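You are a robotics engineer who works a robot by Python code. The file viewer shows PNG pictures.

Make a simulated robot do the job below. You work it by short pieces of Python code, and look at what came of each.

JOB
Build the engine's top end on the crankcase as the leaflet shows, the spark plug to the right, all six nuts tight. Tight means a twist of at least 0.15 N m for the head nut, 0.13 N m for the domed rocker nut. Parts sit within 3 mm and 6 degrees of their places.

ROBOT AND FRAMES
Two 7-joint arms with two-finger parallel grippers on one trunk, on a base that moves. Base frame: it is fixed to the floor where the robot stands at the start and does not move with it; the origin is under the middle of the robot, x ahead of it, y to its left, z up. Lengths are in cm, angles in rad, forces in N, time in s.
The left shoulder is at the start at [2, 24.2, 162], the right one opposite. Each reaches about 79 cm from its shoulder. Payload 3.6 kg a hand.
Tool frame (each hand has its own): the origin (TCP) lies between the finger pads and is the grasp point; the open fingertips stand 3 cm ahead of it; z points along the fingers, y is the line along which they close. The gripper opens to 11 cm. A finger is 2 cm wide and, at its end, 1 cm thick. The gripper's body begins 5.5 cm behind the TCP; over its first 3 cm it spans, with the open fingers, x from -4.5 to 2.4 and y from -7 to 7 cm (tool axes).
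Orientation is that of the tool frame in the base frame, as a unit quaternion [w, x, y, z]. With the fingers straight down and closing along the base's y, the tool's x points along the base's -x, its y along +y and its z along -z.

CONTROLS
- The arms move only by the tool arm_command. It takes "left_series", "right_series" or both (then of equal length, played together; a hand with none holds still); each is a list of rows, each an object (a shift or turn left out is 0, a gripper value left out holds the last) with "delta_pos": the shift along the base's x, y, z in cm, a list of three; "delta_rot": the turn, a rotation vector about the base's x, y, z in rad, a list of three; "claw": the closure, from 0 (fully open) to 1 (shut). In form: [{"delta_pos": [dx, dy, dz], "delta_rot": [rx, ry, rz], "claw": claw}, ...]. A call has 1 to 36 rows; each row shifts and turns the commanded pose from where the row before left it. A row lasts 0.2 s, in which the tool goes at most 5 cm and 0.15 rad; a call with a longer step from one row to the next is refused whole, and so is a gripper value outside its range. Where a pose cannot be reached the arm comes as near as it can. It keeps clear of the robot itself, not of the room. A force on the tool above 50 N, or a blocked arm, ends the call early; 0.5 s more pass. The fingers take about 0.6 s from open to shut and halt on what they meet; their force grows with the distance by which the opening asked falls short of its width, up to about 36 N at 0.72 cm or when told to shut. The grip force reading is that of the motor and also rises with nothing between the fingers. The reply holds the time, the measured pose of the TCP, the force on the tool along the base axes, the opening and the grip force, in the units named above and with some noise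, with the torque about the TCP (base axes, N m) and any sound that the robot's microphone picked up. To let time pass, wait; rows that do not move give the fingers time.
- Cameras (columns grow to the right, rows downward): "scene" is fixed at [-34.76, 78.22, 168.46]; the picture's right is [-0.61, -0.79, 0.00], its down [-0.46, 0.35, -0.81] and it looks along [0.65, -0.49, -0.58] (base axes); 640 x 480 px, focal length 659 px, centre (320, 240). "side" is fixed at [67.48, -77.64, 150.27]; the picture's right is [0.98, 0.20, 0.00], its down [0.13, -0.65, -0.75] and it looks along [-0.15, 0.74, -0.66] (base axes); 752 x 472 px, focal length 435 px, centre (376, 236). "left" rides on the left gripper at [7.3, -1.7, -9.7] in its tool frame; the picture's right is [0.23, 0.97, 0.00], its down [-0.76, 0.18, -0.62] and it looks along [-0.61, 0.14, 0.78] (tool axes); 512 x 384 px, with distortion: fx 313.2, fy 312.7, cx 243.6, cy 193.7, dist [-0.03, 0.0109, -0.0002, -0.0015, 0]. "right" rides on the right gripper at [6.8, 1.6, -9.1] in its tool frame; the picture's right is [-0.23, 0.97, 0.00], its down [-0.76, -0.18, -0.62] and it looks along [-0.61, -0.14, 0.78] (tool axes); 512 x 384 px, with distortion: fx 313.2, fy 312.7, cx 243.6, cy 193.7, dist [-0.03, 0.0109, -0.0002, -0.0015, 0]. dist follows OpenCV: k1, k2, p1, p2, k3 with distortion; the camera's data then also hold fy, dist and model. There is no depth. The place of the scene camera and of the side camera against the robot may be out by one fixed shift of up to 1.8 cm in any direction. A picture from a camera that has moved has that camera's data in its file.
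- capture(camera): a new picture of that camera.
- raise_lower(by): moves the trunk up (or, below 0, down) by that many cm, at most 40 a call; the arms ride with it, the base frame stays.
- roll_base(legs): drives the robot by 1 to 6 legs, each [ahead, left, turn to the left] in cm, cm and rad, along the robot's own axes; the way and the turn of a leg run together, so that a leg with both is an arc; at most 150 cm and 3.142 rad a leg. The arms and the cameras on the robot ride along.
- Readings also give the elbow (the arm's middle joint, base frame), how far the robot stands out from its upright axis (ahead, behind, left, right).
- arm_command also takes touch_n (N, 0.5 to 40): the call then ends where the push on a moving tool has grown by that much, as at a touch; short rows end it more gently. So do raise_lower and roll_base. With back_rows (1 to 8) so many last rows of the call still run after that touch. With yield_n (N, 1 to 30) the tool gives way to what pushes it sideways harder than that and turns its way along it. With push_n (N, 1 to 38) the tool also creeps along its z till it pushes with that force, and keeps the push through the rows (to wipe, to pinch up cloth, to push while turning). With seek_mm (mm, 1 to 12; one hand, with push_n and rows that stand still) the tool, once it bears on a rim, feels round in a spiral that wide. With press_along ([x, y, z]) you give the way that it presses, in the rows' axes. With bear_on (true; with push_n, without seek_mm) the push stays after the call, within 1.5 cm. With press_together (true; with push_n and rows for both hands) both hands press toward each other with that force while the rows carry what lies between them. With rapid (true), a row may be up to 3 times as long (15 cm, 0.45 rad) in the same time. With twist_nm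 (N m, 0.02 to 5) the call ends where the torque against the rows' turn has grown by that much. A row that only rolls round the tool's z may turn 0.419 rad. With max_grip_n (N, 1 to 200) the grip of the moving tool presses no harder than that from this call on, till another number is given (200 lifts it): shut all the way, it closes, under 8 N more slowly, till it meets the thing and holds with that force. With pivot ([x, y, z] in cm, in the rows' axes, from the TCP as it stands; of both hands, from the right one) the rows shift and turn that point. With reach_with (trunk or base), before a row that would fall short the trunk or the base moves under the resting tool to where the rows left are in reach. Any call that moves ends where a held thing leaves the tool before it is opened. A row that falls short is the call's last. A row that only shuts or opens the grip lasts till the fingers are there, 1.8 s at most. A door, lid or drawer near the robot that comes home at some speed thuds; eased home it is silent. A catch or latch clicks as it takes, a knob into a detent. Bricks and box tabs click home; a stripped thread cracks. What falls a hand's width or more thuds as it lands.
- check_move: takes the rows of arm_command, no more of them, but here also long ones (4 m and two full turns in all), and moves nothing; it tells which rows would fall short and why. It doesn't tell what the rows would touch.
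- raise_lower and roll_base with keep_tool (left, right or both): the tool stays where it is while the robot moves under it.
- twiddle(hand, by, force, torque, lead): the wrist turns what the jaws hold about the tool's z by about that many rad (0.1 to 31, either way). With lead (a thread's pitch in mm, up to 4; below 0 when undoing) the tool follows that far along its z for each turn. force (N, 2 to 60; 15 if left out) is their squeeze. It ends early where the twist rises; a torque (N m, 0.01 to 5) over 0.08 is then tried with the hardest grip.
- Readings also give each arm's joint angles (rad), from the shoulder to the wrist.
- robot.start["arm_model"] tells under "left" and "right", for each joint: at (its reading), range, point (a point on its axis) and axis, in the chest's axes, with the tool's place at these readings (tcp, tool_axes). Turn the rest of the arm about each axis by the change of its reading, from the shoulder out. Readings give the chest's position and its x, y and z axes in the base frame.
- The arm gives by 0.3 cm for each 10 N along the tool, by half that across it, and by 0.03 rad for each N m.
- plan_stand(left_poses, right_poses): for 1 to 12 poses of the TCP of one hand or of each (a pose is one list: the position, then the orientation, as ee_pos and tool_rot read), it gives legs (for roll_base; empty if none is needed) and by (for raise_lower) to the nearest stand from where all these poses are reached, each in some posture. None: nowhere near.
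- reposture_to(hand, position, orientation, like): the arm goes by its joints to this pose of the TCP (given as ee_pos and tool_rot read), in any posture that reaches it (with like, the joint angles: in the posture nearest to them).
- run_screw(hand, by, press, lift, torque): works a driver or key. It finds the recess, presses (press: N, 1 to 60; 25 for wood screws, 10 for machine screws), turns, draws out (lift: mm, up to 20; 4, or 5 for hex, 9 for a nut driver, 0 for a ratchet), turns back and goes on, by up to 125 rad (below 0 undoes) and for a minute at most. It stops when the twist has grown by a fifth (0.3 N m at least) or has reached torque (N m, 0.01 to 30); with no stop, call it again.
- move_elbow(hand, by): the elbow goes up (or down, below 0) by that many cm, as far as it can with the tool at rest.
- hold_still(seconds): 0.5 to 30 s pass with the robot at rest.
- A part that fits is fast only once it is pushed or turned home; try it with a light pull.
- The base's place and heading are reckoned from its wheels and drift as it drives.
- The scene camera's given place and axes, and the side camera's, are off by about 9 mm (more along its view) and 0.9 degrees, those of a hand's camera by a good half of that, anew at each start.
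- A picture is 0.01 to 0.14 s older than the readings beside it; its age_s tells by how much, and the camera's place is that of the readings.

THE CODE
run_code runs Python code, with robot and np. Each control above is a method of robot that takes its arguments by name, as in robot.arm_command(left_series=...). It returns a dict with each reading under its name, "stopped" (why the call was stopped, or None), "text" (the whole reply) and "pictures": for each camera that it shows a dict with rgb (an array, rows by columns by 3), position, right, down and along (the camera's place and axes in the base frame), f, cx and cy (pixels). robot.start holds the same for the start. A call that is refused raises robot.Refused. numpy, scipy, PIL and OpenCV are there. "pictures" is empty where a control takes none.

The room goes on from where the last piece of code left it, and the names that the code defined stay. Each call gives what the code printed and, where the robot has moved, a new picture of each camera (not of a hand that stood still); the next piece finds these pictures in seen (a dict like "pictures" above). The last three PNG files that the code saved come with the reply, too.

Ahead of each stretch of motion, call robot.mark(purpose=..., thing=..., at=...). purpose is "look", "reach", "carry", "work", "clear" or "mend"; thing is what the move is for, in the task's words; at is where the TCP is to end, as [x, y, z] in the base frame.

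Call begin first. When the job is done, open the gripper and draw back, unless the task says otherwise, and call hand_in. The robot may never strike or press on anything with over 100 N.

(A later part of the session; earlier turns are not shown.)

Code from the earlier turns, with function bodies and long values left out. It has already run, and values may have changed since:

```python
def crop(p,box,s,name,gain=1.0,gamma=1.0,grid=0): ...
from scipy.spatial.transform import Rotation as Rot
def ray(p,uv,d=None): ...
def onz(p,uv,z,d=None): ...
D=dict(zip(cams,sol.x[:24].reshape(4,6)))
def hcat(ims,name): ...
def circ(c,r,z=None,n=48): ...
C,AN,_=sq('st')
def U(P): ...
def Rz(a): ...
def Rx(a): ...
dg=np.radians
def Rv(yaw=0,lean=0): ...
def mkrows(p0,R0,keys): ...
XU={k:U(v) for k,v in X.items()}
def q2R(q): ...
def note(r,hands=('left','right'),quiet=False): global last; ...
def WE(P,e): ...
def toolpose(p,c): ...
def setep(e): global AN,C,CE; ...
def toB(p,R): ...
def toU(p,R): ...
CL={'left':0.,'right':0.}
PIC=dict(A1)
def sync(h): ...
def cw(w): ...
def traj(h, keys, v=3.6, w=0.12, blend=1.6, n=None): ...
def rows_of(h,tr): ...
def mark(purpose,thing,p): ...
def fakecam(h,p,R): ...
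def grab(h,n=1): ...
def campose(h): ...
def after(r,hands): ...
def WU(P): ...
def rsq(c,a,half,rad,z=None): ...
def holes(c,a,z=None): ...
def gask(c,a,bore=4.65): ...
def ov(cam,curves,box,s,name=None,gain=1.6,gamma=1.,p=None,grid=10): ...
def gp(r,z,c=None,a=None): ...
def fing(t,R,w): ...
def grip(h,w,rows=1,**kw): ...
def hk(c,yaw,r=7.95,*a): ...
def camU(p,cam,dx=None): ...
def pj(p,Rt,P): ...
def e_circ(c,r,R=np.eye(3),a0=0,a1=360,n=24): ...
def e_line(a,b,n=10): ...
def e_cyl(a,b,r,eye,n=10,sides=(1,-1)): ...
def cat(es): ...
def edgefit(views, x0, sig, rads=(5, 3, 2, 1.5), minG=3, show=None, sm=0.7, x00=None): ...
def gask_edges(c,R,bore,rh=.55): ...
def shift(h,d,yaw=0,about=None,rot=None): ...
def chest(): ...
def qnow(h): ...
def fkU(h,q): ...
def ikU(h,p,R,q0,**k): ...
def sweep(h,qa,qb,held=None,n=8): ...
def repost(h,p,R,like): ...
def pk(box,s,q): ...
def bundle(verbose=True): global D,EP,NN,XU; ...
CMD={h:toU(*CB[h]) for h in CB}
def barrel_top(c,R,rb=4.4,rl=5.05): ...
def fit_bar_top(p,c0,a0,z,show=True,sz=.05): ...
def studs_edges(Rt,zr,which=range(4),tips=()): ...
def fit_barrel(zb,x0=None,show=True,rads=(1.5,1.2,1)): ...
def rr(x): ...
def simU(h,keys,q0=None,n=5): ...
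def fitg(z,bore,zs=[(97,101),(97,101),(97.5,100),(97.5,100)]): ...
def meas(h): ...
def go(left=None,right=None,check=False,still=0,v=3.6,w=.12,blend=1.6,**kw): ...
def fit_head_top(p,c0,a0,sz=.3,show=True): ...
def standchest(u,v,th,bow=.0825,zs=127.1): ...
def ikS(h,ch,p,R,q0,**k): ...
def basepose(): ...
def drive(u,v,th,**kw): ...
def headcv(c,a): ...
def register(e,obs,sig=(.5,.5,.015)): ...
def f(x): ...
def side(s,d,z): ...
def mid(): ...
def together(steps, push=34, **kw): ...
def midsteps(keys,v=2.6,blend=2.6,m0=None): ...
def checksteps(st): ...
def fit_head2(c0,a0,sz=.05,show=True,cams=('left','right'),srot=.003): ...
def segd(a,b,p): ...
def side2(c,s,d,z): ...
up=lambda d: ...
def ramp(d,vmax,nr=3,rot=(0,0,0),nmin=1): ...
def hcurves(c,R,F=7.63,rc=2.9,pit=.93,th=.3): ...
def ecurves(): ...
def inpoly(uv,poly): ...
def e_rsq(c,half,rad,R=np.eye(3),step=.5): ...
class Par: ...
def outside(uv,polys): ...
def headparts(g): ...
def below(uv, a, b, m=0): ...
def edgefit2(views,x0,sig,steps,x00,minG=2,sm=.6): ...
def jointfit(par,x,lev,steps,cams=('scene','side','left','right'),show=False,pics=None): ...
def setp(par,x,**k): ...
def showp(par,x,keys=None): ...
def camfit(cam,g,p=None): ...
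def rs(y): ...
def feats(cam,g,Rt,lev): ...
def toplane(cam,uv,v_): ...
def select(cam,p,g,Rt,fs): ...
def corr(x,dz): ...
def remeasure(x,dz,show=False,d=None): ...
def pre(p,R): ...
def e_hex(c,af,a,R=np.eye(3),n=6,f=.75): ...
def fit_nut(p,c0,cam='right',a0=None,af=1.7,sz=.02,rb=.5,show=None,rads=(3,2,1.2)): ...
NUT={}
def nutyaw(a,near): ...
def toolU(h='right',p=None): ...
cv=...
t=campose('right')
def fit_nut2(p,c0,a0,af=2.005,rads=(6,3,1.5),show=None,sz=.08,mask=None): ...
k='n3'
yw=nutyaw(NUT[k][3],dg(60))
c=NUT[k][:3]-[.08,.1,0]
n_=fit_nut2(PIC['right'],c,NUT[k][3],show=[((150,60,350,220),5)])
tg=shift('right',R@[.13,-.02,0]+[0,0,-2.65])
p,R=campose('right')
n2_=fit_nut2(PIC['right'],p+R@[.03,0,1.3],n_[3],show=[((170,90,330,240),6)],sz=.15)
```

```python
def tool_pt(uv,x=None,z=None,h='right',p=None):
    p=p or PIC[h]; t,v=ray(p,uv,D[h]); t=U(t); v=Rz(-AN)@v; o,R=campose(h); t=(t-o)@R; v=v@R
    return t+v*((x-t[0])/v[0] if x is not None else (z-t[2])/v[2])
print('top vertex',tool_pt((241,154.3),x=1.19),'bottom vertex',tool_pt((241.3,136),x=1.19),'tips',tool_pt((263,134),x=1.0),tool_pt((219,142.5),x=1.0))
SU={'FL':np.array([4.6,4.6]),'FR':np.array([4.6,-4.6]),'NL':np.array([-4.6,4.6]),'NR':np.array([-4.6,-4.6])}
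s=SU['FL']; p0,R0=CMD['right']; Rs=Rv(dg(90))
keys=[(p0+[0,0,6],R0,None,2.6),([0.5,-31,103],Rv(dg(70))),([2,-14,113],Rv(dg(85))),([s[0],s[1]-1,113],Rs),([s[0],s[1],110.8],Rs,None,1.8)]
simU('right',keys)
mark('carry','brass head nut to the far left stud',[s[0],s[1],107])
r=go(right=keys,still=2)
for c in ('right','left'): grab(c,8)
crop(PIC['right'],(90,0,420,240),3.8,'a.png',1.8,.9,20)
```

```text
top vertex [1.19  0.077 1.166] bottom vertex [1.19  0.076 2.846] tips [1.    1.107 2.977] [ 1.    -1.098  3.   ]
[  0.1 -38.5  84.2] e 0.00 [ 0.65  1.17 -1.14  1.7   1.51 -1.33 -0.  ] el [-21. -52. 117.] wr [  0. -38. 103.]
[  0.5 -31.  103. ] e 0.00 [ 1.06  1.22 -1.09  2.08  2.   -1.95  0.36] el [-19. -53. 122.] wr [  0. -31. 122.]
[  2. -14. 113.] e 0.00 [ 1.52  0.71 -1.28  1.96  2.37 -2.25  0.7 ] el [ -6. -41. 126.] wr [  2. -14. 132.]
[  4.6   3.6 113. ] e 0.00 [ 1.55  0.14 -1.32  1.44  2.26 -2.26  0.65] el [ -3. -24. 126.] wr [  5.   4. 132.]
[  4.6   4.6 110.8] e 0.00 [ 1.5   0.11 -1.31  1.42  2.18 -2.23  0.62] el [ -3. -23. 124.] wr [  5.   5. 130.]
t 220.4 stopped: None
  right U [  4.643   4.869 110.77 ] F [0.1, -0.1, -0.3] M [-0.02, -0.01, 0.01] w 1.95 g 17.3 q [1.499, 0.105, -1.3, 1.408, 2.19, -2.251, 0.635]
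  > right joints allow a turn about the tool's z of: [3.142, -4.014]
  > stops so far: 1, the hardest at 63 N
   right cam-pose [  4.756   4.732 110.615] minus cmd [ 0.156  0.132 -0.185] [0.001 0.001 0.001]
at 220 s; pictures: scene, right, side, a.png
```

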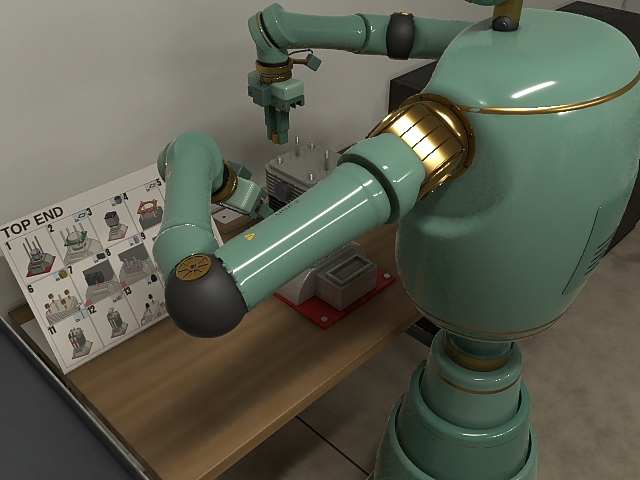

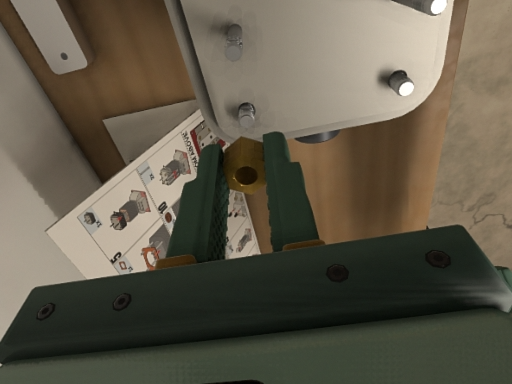

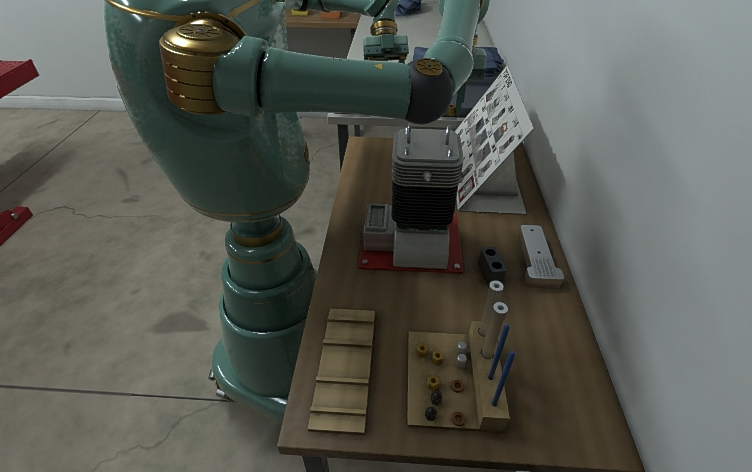

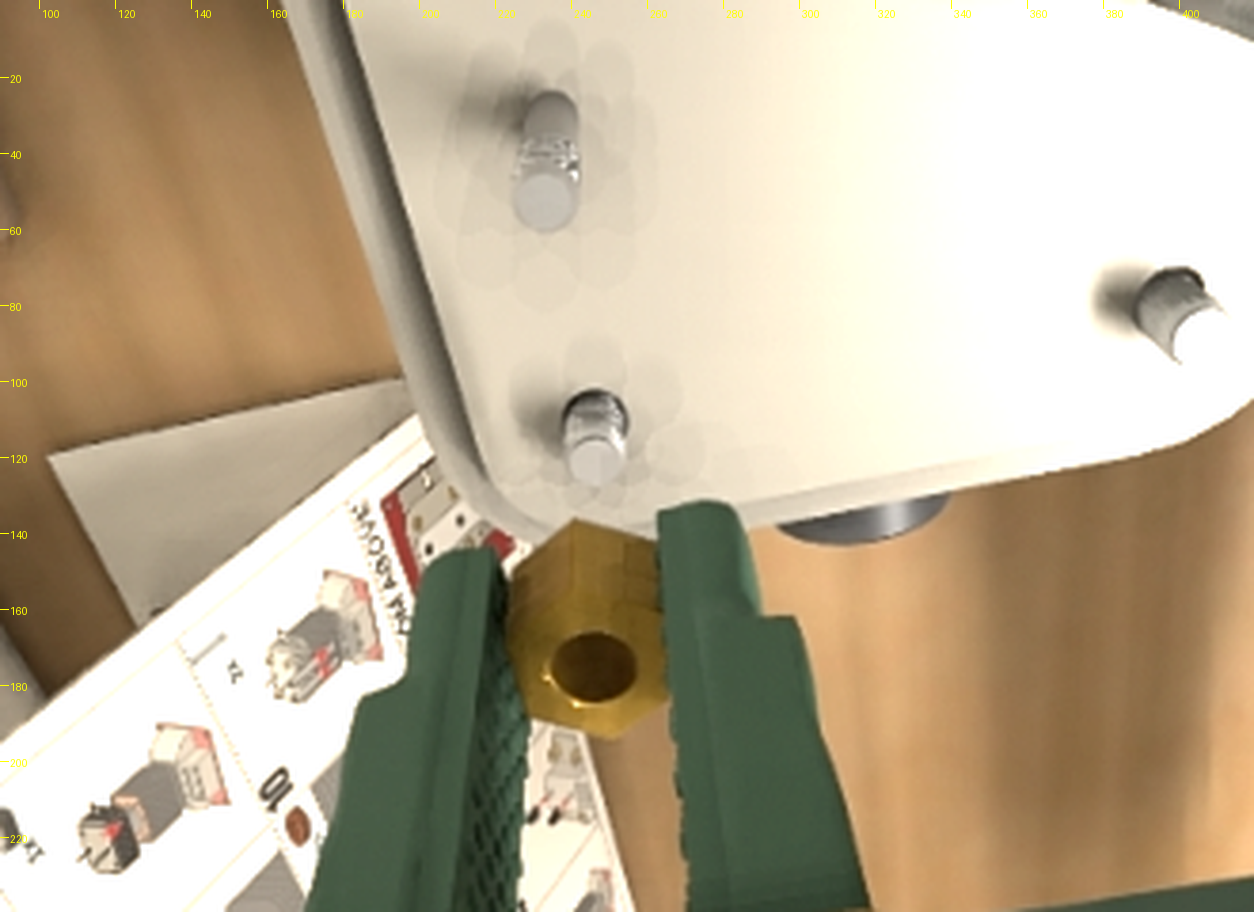

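```python
grab('scene',10)
HT=102.75
def fit_studs(p,which,zt=104.1,rocker=(),show=None,rads=(6,3,1.5),extra=None):
    R0,t0=camU(p,'right'); eye=t0
    def f(x):
        Rt=camU(p,'right',np.r_[x[:3],0,0,x[3]]); es=[]
        for k in which:
            s=SU[k]; a=np.degrees(np.arctan2(eye[1]-s[1],eye[0]-s[0]))
            es+=[e_circ([s[0],s[1],x[4]],x[5],a0=a+90,a1=a+270,n=12),e_circ([s[0]+x[7],s[1]+x[8],HT],.55,a0=a-70,a1=a+70,n=9)]+e_cyl([s[0],s[1],HT+.25],[s[0],s[1],x[4]-.2],x[6],Rt[1],n=6)
        for sg in rocker:
            s=np.array([4.2*sg+x[7],x[8]]); a=np.degrees(np.arctan2(eye[1]-s[1],eye[0]-s[0]))
            es+=[e_circ([s[0],s[1],x[9]],x[10],a0=a+80,a1=a+280,n=12),e_circ([s[0],s[1],HT],.4,a0=a-70,a1=a+70,n=9)]
        return (Rt,)+cat(es)
    x,sd=edgefit([(p,f)],[0,0,0,0,zt,.45,.48,0,0,107.05,.38],[.3,.3,.15,.004,.15,.04,.03,.05,.05,.15,.03],rads=rads,minG=1.5,show=show)
    return x,sd
xs,sd=fit_studs(PIC['right'],['FL','NL'],rocker=[1],show=[((200,10,430,150),5.5)]); print(xs,sd)
p,R=campose('right'); print('tcp true',p+xs[:3],'nut axis',p+xs[:3]+R@[0,.04,3])
crop(PIC['scene'],(250,105,320,175),12,'b.png',1.7,.9,10)
```

```text
fit: n 82 med|r| 0.17 px
[ -0.068  -0.021   0.231  -0.002 104.184   0.399   0.486  -0.018  -0.045 106.963   0.396] [0.013 0.012 0.032 0.001 0.046 0.012 0.007 0.01  0.016 0.055 0.009]
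tcp true [  4.688   4.711 110.846] nut axis [  4.644   4.714 107.846]
at 220 s; pictures: a.png, b.png
```

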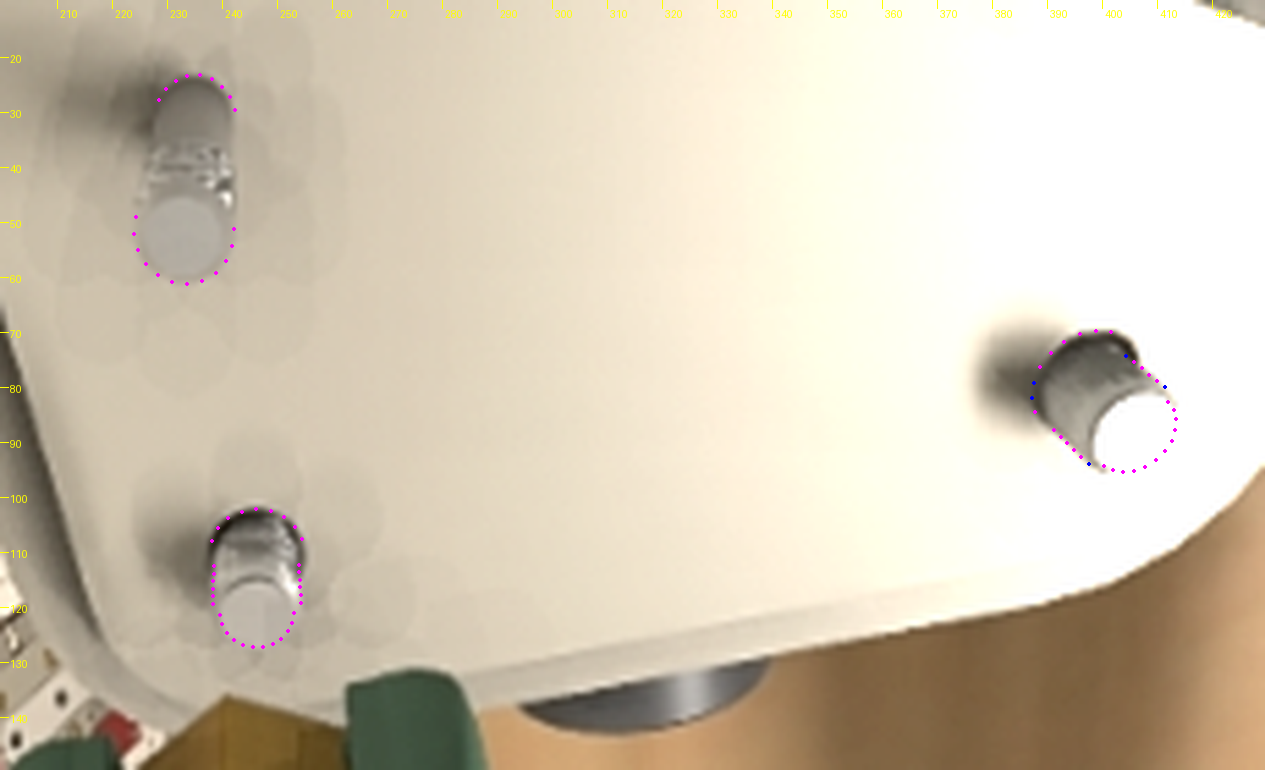

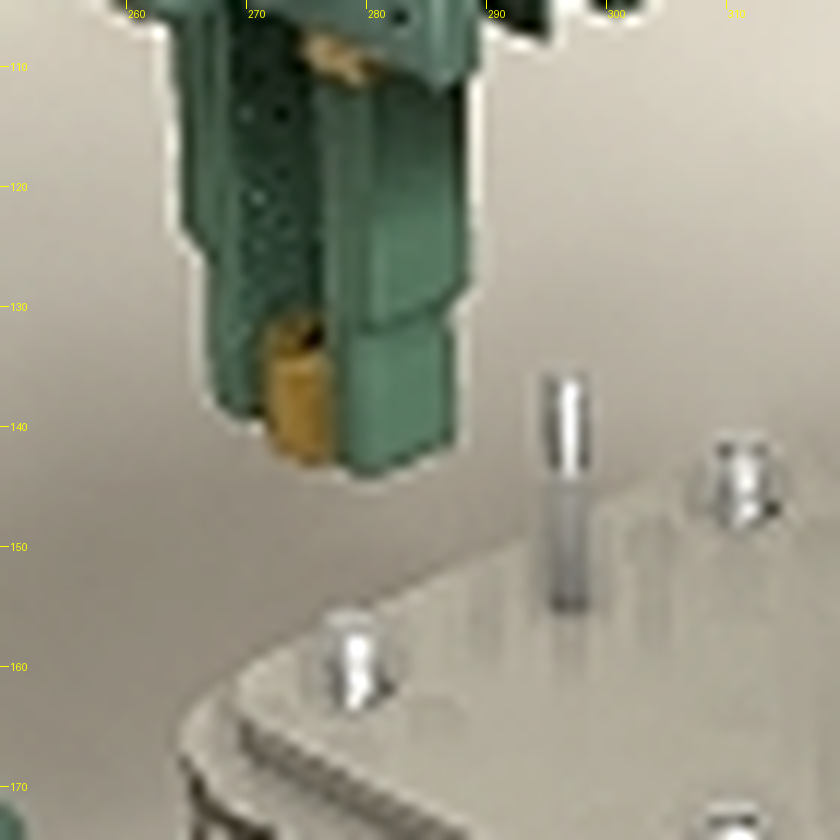

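```python
tg=shift('right',[-.045,-.09,0])
mark('carry','brass head nut onto the far left stud',tg[0]+[0,0,-4])
z0=campose('right')[0][2]
r=go(right=[(tg[0]+[0,0,-1],tg[1],None,.5),(tg[0]+[0,0,-3.2],tg[1],None,.5),(tg[0]+[0,0,-4.6],tg[1],None,.15)],blend=1,touch_n=4)
print('went down',z0-campose('right')[0][2])
grab('scene',10); grab('right',6)
hcat([crop(PIC['scene'],(250,115,320,185),9,None,1.7,.9,10),crop(PIC['right'],(180,90,320,230),4.5,None,1.7,.9,10)],'a.png')
```

```text
t 224.0 stopped: stopped in row 16 (right hand): the force on the tool changed by as much as was asked; the commanded pose now lies on the row's line, as far along as the tool got
  right U [  4.517   4.603 106.52 ] F [-1.4, -1.0, -1.7] M [-0.01, -0.02, -0.01] w 1.95 g 17.5 q [1.389, 0.108, -1.288, 1.417, 2.063, -2.22, 0.593]
  > right joints allow a turn about the tool's z of: [3.142, -3.84]
  > stops so far: 1, the hardest at 63 N
  > stopped in row 16 (right hand): the force on the tool changed by as much as was asked; the commanded pose now lies on the row's line, as far along as the tool got
   right cam-pose [  4.624   4.544 106.572] minus cmd [0.069 0.034 0.372] [0.001 0.001 0.002]
  cmd reset to [  4.555   4.51  106.546]
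went down 4.043114036668612
at 224 s; pictures: scene, right, side, a.png
```

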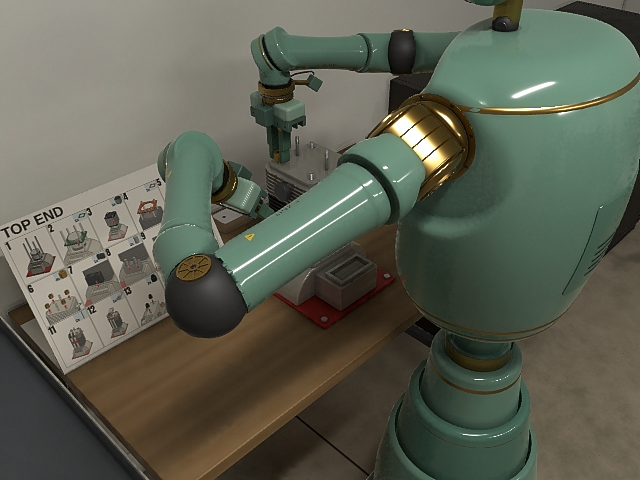

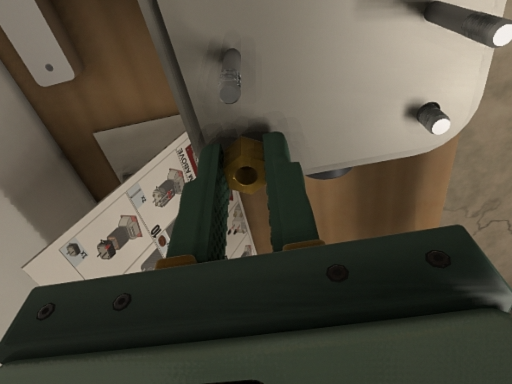

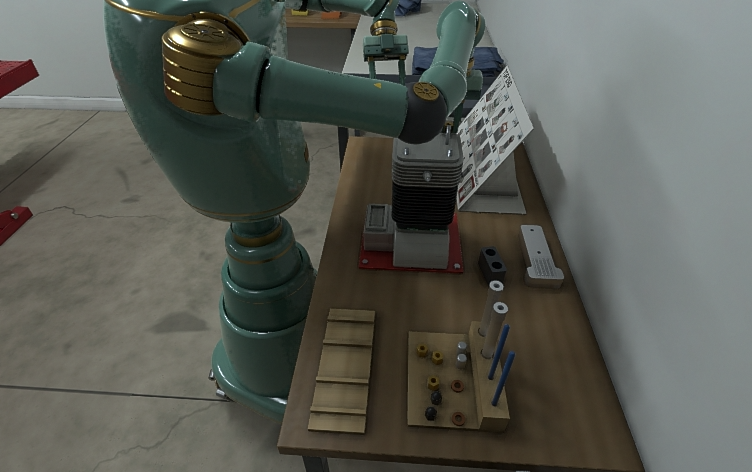

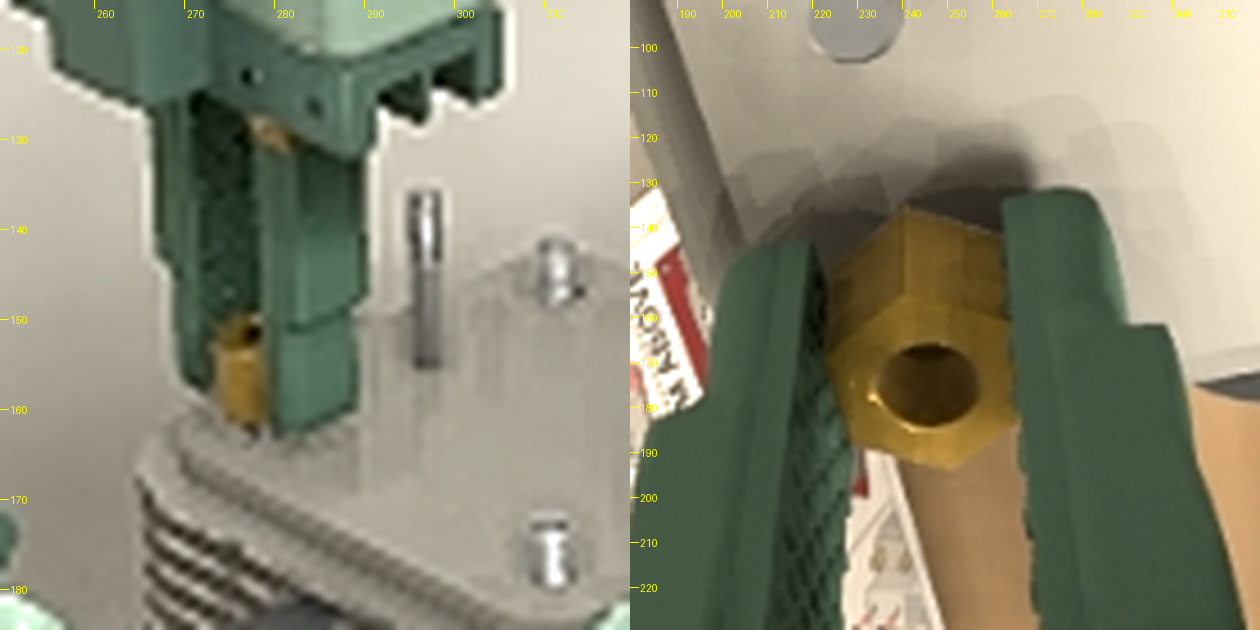

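```python
mark('work','brass head nut, far left: run it down',CMD['right'][0]+[0,0,-.6])
t0=last['time']
r=robot.twiddle(hand='right',by=12.57,force=15,torque=.24,lead=1.2); note(r,['right']); print('dt',r['time']-t0)
grab('right',8); grab('scene',10); p,R=campose('right'); print(p,Rot.from_matrix(R@Rv(dg(90)).T).as_rotvec())
hcat([crop(PIC['scene'],(250,115,320,185),9,None,1.7,.9,10),crop(PIC['right'],(180,90,320,230),4.5,None,1.7,.9,10)],'a.png')
```

```text
t 267.8 stopped: None
  right U [  4.494   4.737 106.3  ] F [-0.1, -1.3, 0.1] M [0.01, 0.01, -0.03] w 3.15 g 0.0 q [1.585, 0.129, -1.564, 1.405, 2.128, -1.906, 0.473]
  > stops so far: 1, the hardest at 63 N
  > fingers rolled: 12.566
  > strokes: 6
dt 43.80000000000001
[  4.593   4.641 106.286] [-0.008  0.007 -0.02 ]
at 268 s; pictures: scene, right, side, a.png
```

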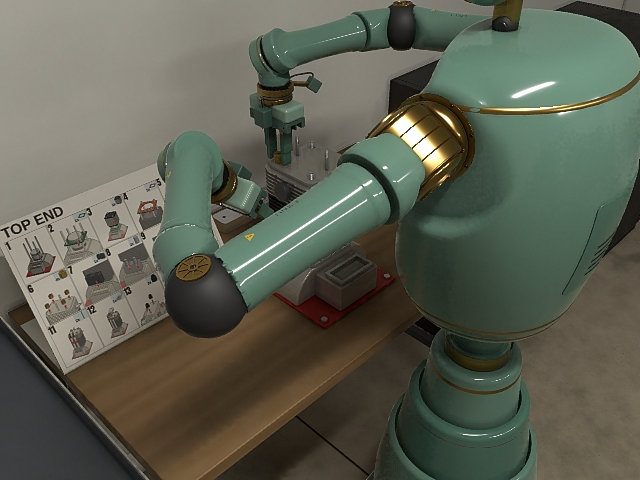

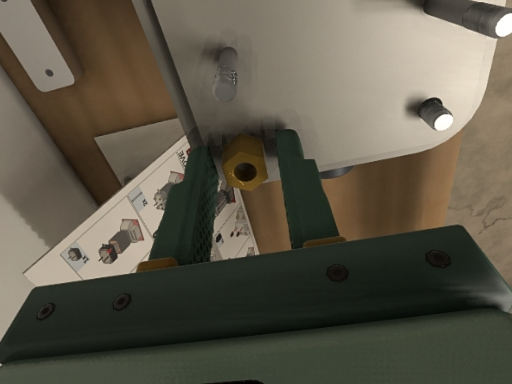

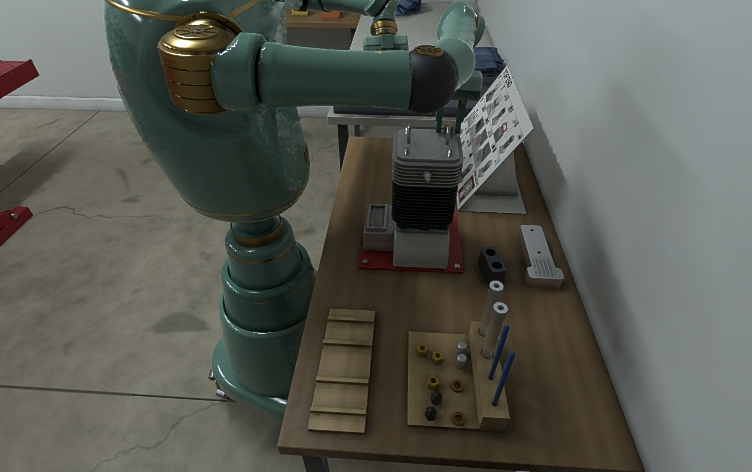

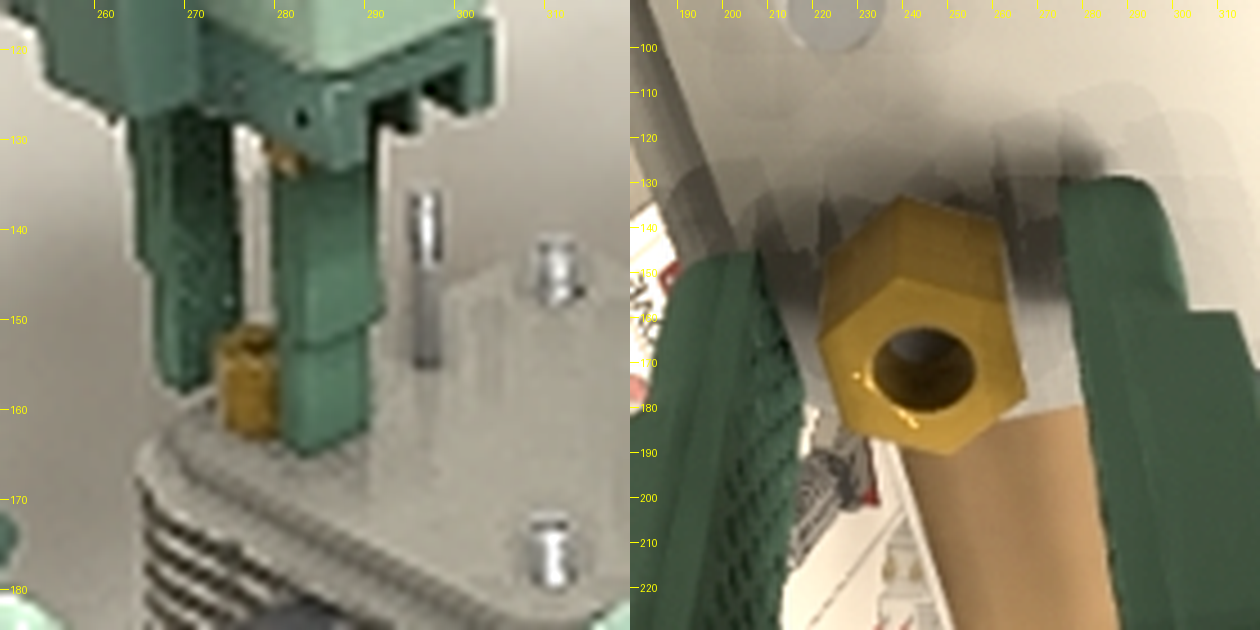

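```python
def fit_onstud(p,k,others,rocker,ztop,a0=None,af=2.005,show=None,rads=(6,3,1.5),dome=False):
    R0,eye=camU(p,'right'); s0=SU[k] if k in SU else np.array(k)
    if a0 is None:
        o,Rt_=campose('right'); a0=np.arctan2(Rt_[1,1],Rt_[0,1])
    def f(x):
        Rt=camU(p,'right',np.r_[x[:3],0,0,x[3]]); es=[]
        for kk in others:
            s=SU[kk]; a=np.degrees(np.arctan2(eye[1]-s[1],eye[0]-s[0]))
            es+=[e_circ([s[0],s[1],104.18],.4,a0=a+90,a1=a+270,n=12),e_circ([s[0]-.02,s[1]-.045,HT],.55,a0=a-70,a1=a+70,n=9)]
        for sg in rocker:
            s=np.array([4.2*sg-.02,-.045]); a=np.degrees(np.arctan2(eye[1]-s[1],eye[0]-s[0]))
            es+=[e_circ([s[0],s[1],106.96],.396,a0=a+80,a1=a+280,n=12),e_circ([s[0],s[1],HT],.4,a0=a-70,a1=a+70,n=9)]
        c=np.array([s0[0]+x[6],s0[1]+x[7],x[4]]); es+=[e_hex(c,af,x[5]),e_circ(c,.525,n=24)]
        return (Rt,)+cat(es)
    x,sd=edgefit([(p,f)],[0,0,.15,0,ztop,a0,0,0],[.3,.3,.15,.004,.3,.1,.01,.01],rads=rads,minG=1.5,show=show)
    o,R=campose('right'); print('nut top z %.3f'%x[4],'tcp true',o+x[:3],'nut in tool',(np.r_[s0,x[4]]-o-x[:3])@R,'hex-tool %.3f'%((x[5]-np.arctan2(R[1,1],R[0,1])+np.pi/6)%(np.pi/3)-np.pi/6)); return x
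xn=fit_onstud(PIC['right'],'FL',['NL'],[1],105.1,show=[((200,10,470,210),4.8)]); print(xn)
print(r['text'])
```

```text
fit: n 98 med|r| 0.14 px
nut top z 104.953 tcp true [  4.615   4.656 106.397] nut in tool [0.045 0.003 1.444] hex-tool 0.002
[  0.021   0.014   0.111   0.    104.953   3.124   0.004  -0.002]
time: 267.8
left_ee_pos: [47.7, 30.19, 107.37]
left_tool_rot: [0.28, 0.546, 0.763, -0.202]
left_force: [-0.7, 0.1, 0.0]
left_mean force: [0.18, 0.26, -0.21]
left_moment: [-0.03, 0.0, 0.03]
left_gripper_width: 6.09
left_grasp_force: 0.0
left_joint angles: [0.672, 1.299, -0.7, 2.213, 2.199, -1.316, -0.442]
left_elbow: [17.32, 54.32, 120.44]
right_ee_pos: [64.67, 12.55, 106.3]
right_tool_rot: [0.005, 0.746, -0.666, 0.0]
right_force: [-0.1, -1.3, 0.1]
right_mean force: [0.3, 0.4, -0.25]
right_moment: [0.01, 0.01, -0.03]
right_gripper_width: 3.15
right_grasp_force: 0.0
right_joint angles: [1.585, 0.129, -1.564, 1.405, 2.128, -1.906, 0.473]
right_elbow: [61.09, -15.9, 125.82]
trunk travel left (down, up): [-39.3, 37.0]
robot x, y, heading: [19.67, -1.12, 0.27]
stands out: [53.0, 29.6, 61.1, 31.1]
chest position: [22.35, -0.31, 127.92]
chest axes: [[0.9618, 0.2625, -0.0776], [-0.2633, 0.9647, -0.0002], [0.0748, 0.0206, 0.997]]
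stops so far: 1, the hardest at 63 N
fingers rolled: 12.566
strokes: 6
at 268 s; pictures: a.png
```

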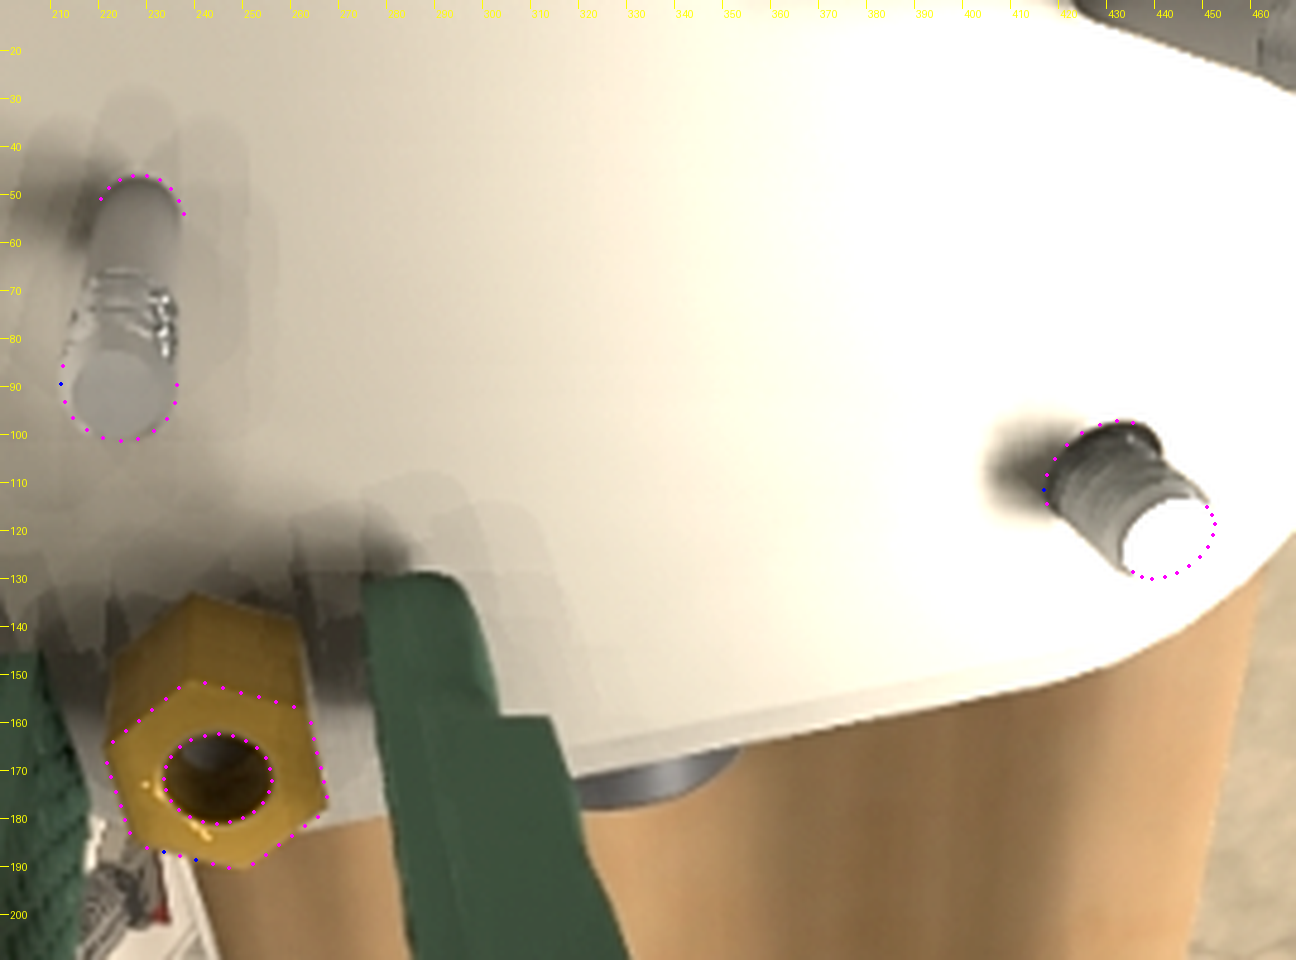

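```python
def rollrows(a,dz=0.,mx=.415,d=(0,0,0)):
    # a>0: clockwise from above (tightening)
    n=int(np.ceil(abs(a)/mx))+1; w_=np.ones(n); w_[0]=w_[-1]=.5; w_/=w_.sum(); dd=Rz(AN)@(np.array(d,float)+[0,0,dz])
    return [dict(delta_pos=[round(float(q*x),5) for q in dd],delta_rot=[0,0,round(float(-a*x),5)]) for x in w_]
def brief(r):
    note(r,quiet=True); print('t %.1f'%r['time'],'stop',r['stopped'],'U',np.round(U(r['right_ee_pos']),2),'F',r['right_force'],'M',r['right_moment'],'w',r['right_gripper_width'],'g',r['right_grasp_force'],'q',r['right_joint angles'],[l for l in r['text'].split('\n') if 'sound' in l or 'heard' in l or 'click' in l or 'crack' in l or 'slip' in l or 'left the' in l])
    return r
rows=rollrows(-np.pi)+[dict(delta_pos=[0,0,0],claw=cw(1.72))]
print(robot.check_move(right_series=rollrows(-np.pi)+rollrows(5*np.pi/3,-.125))['text'])
mark('work','brass head nut, far left: run it down',campose('right')[0])
r=brief(robot.arm_command(right_series=rows))
r=brief(robot.arm_command(right_series=rollrows(5*np.pi/3,-.125),twist_nm=.12))
grab('right',8); p,R=campose('right'); print(p,np.degrees(np.arctan2(-R[1,0],-R[0,0])),R[:,2])
```

```text
every row is in reach
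t 270.7 stop None U [  4.51   4.75 106.43] F [-0.1, -1.2, 0.7] M [0.08, 0.11, -0.03] w 1.98 g 10.6 q [1.23, 0.044, -1.07, 1.419, 2.032, -2.499, -2.409] []
t 273.9 stop None U [  4.57   4.73 106.16] F [0.0, -2.5, -0.2] M [-0.09, -0.04, 0.03] w 1.97 g 10.9 q [1.864, 0.086, -1.951, 1.421, 2.285, -1.48, 2.361] []
[  4.58    4.661 106.101] -31.338181783010484 [-0.004  0.008 -1.   ]
at 274 s; pictures: scene, right, side
```

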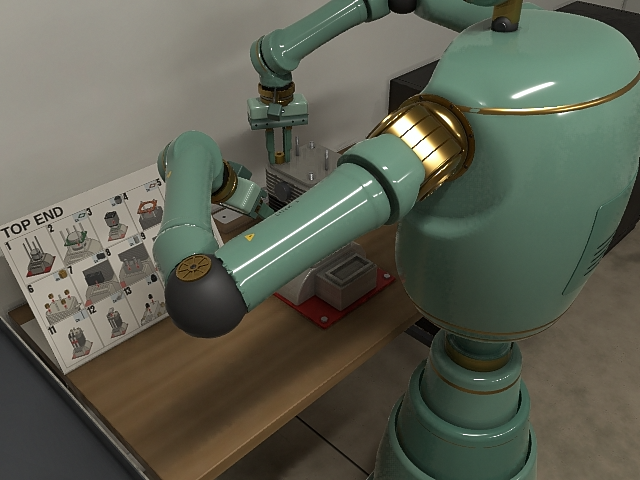

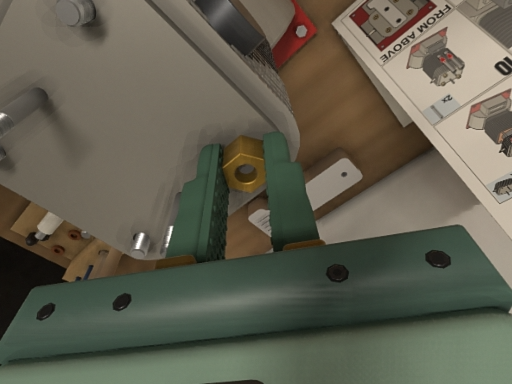

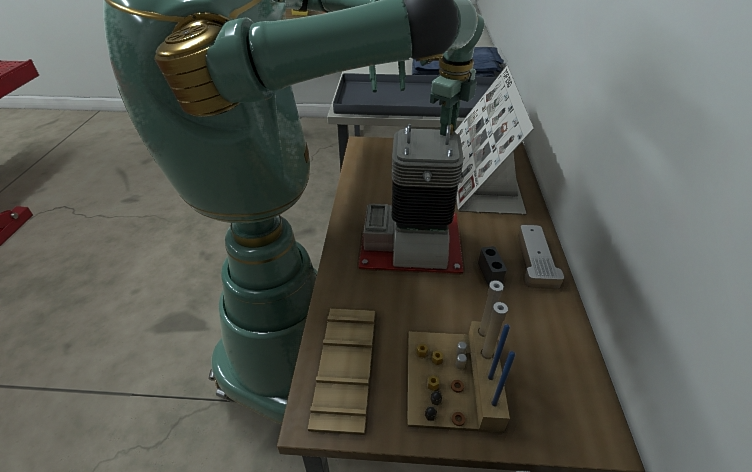

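```python
xn=fit_onstud(PIC['right'],'FL',['NL','FR'],[-1],104.83,show=[((0,0,300,270),3.6)]); print(xn)
```

```text
fit: n 97 med|r| 0.19 px
nut top z 104.716 tcp true [  4.609   4.619 106.15 ] nut in tool [-0.013 -0.028  1.434] hex-tool 0.004
[  0.029  -0.042   0.049  -0.004 104.716   1.028  -0.001   0.   ]
at 274 s; pictures: a.png
```

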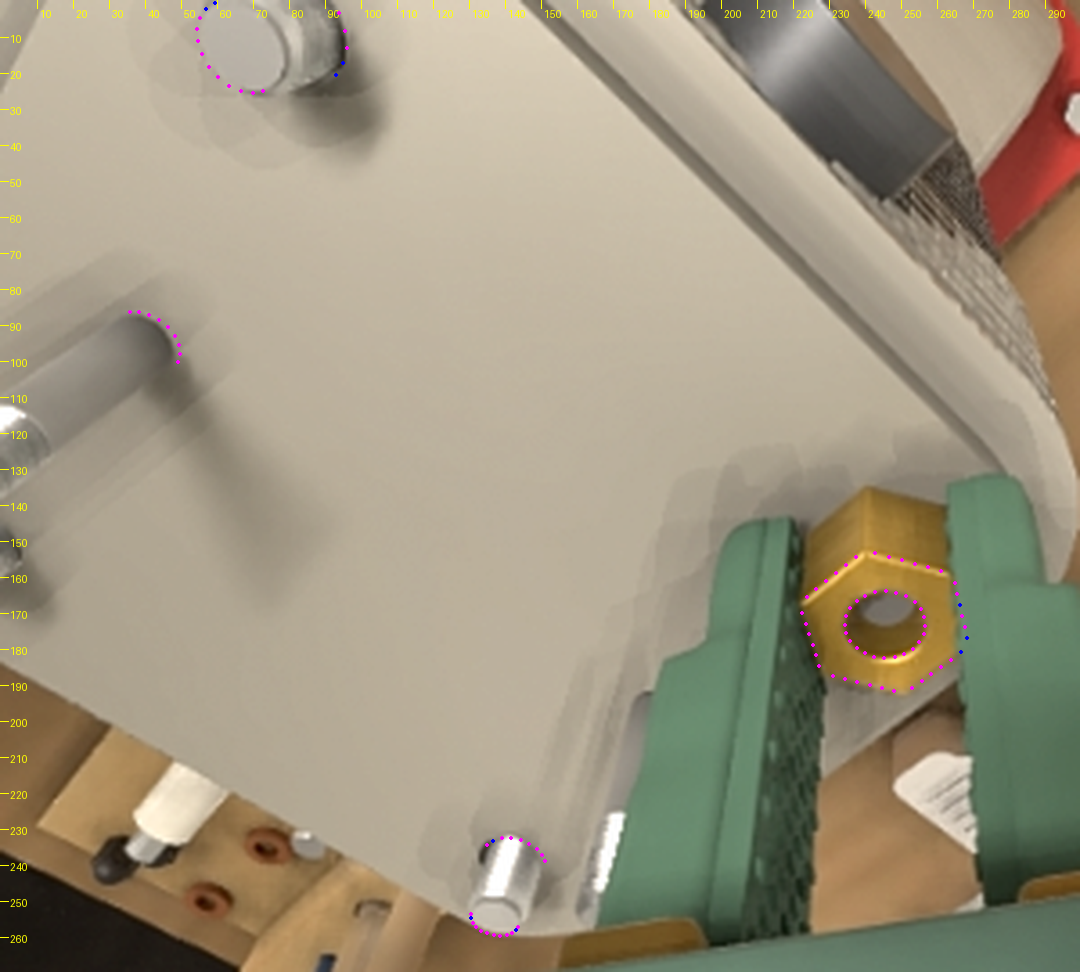

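```python
r=brief(robot.arm_command(right_series=[dict(delta_pos=[0,0,0],claw=cw(3.0))]+rollrows(-2*np.pi/3,.2)))
t0=r['time']
r=robot.twiddle(hand='right',by=10.47,force=15,torque=.24,lead=2.5); note(r,['right']); print('dt',r['time']-t0)
grab('right',8); p,R=campose('right'); print(p,np.degrees(np.arctan2(-R[1,0],-R[0,0])),R[:,2])
```

```text
t 276.2 stop None U [  4.61   4.89 106.42] F [-0.1, 0.6, -0.9] M [0.03, -0.05, -0.03] w 2.96 g 0.0 q [1.604, 0.124, -1.585, 1.396, 2.147, -1.887, 0.463] []
t 313.6 stopped: the twist at the wrist rose to the torque asked for
  right U [  4.539   4.771 106.15 ] F [-0.4, 0.5, 0.1] M [-0.03, -0.02, -0.01] w 3.13 g 0.0 q [1.648, 0.12, -1.653, 1.398, 2.161, -1.82, 0.777]
  > stops so far: 1, the hardest at 63 N
  > fingers rolled: 7.33
  > strokes: 6
  > stopped: the twist at the wrist rose to the torque asked for
dt 37.400000000000034
[  4.677   4.769 106.075] 69.13430103183609 [-0.006 -0.016 -1.   ]
at 314 s; pictures: scene, right, side
```

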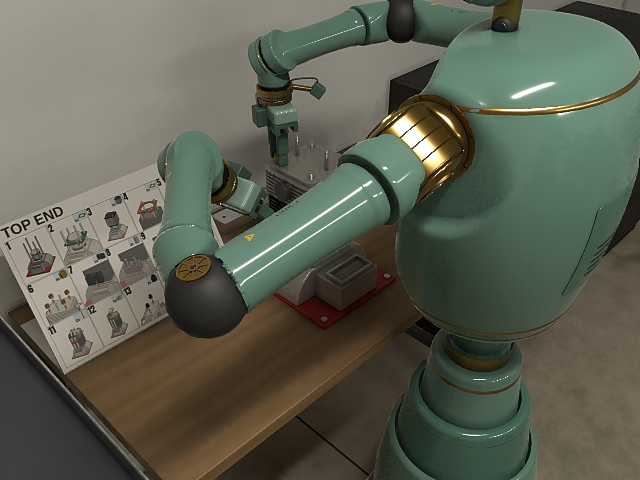

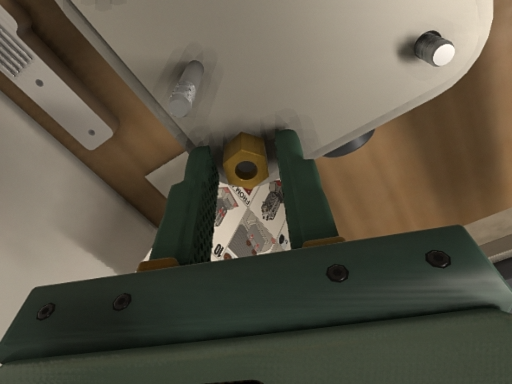

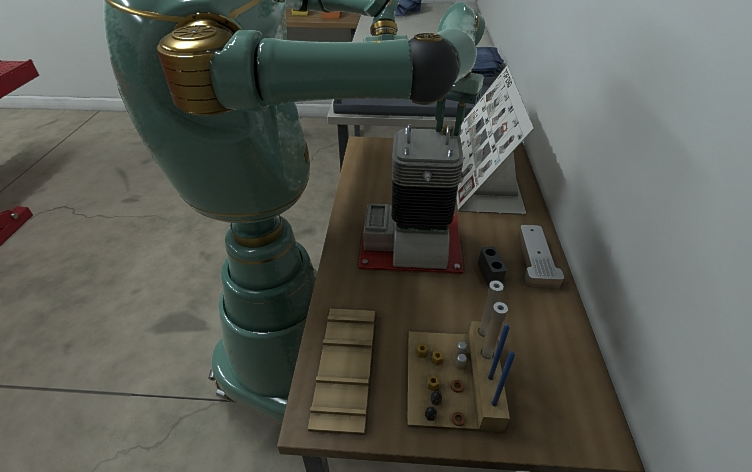

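```python
xn=fit_onstud(PIC['right'],'FL',['NL'],[1],104.45,show=[((150,10,470,210),4)]); print(xn)
grab('scene',10); crop(PIC['scene'],(250,125,320,185),10,'b.png',1.7,.9,10)
print(robot.twiddle.__doc__)
```

```text
fit: n 97 med|r| 0.16 px
nut top z 104.620 tcp true [  4.62    4.698 106.169] nut in tool [ 0.072 -0.016  1.551] hex-tool -0.005
[ -0.057  -0.071   0.094  -0.003 104.62    2.772  -0.034   0.006]
None
at 314 s; pictures: a.png, b.png
```

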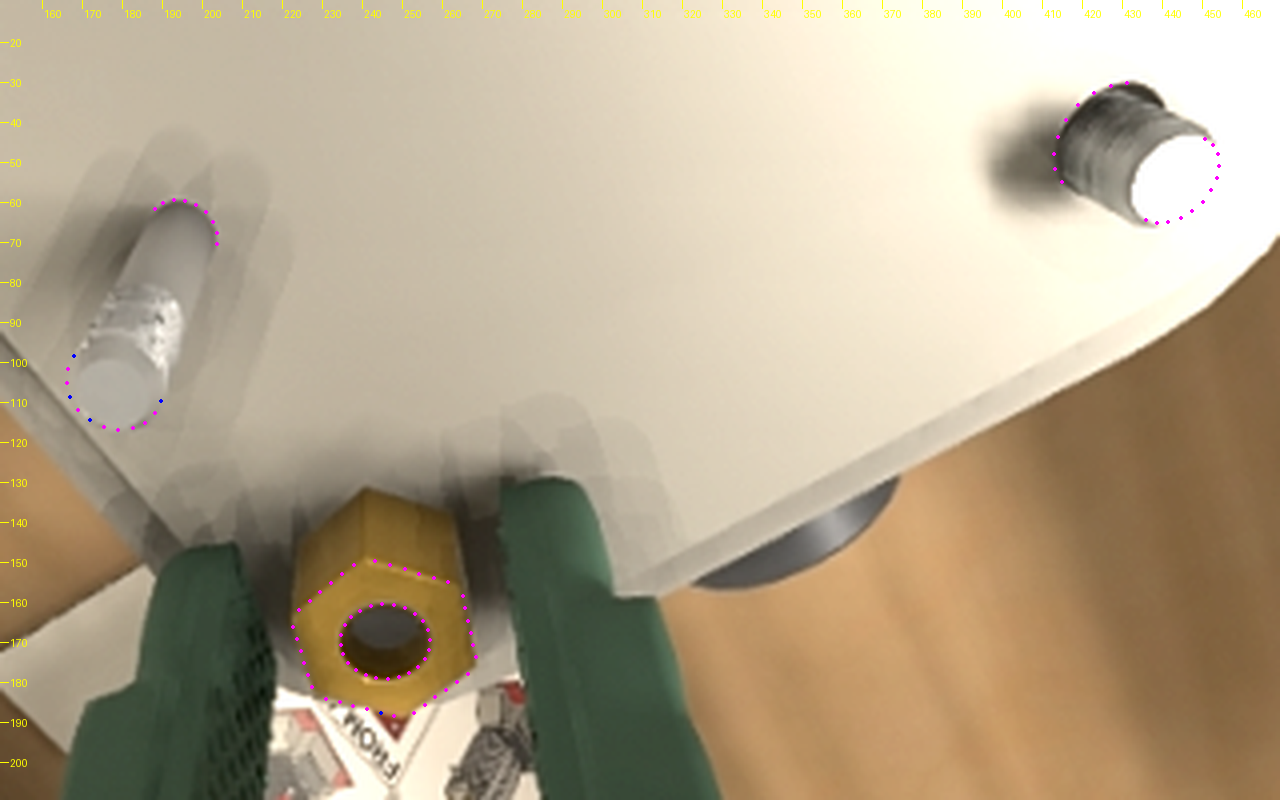

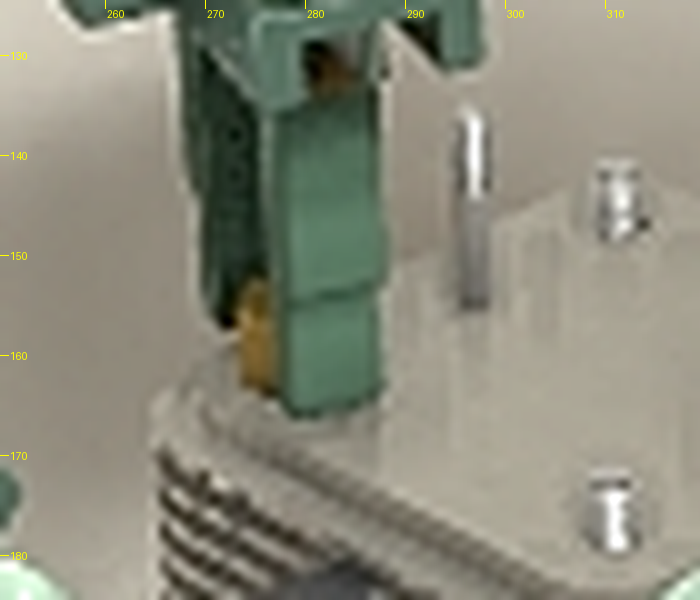

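```python
def resync(h='right'):
    grab(h,6); sync(h); CL[h]=cw(last[h+'_gripper_width'])
def to_tray(c,yw,name,op=2.9,z=80.8,lift=6.5):
    resync(); p0,R0=CMD['right']; y0=np.arctan2(-R0[1,0],-R0[0,0])
    keys=[(p0+[0,0,2.2],R0,None,2),(p0+[0,0,lift],Rv(y0)),([p0[0]*.5,-15,p0[2]+lift-.5],Rv(y0*.7+yw*.3),op),([c[0]*.5,-30,100],Rv(y0*.3+yw*.7)),([c[0],c[1],86],Rv(yw)),([c[0],c[1],z],Rv(yw),None,2.2)]
    mark('reach',name,[c[0],c[1],z-2.6])
    r=go(right=keys,still=2); grab('right',6); return r
def look_nut(k,show=True):
    n_=fit_nut2(PIC['right'],NUT[k][:3],NUT[k][3],show=[((150,60,350,220),5)] if show else None,rads=(7,3,1.5)); p,R=campose('right'); d=(n_[:3]-p)@R
    da=(n_[3]-np.arctan2(R[1,1],R[0,1])+np.pi/6)%(np.pi/3)-np.pi/6; print(n_,'in tool',d,'da %.3f'%da); return d,da
k='n2'; NUT[k][:3]=[.2,-35.15,76.8]
r=to_tray(NUT[k][:3],nutyaw(NUT[k][3],0),'second brass head nut'); d,da=look_nut(k)
grab('left',8); grab('scene',8); hcat([crop(PIC['scene'],(255,125,345,190),7,None,1.7,.9,10)],'b.png')
```

```text
t 318.8 stopped: None
  right U [  0.081 -35.129  80.89 ] F [-0.3, -0.9, -0.2] M [0.02, 0.01, 0.04] w 2.92 g 0.1 q [1.164, 1.079, -1.873, 1.663, 1.475, -1.037, 1.169]
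  > right joints allow a turn about the tool's z of: [1.745, -4.189]
  > stops so far: 1, the hardest at 63 N
   right cam-pose [  0.235 -35.297  80.958] minus cmd [ 0.035 -0.147  0.158] [-0.005 -0.003  0.   ]
fit: n 60 med|r| 0.15 px
[  0.211 -35.167  76.94    0.518   2.012   0.525] in tool [0.035 0.149 4.016] da -0.006
at 319 s; pictures: scene, right, side, a.png, b.png
```

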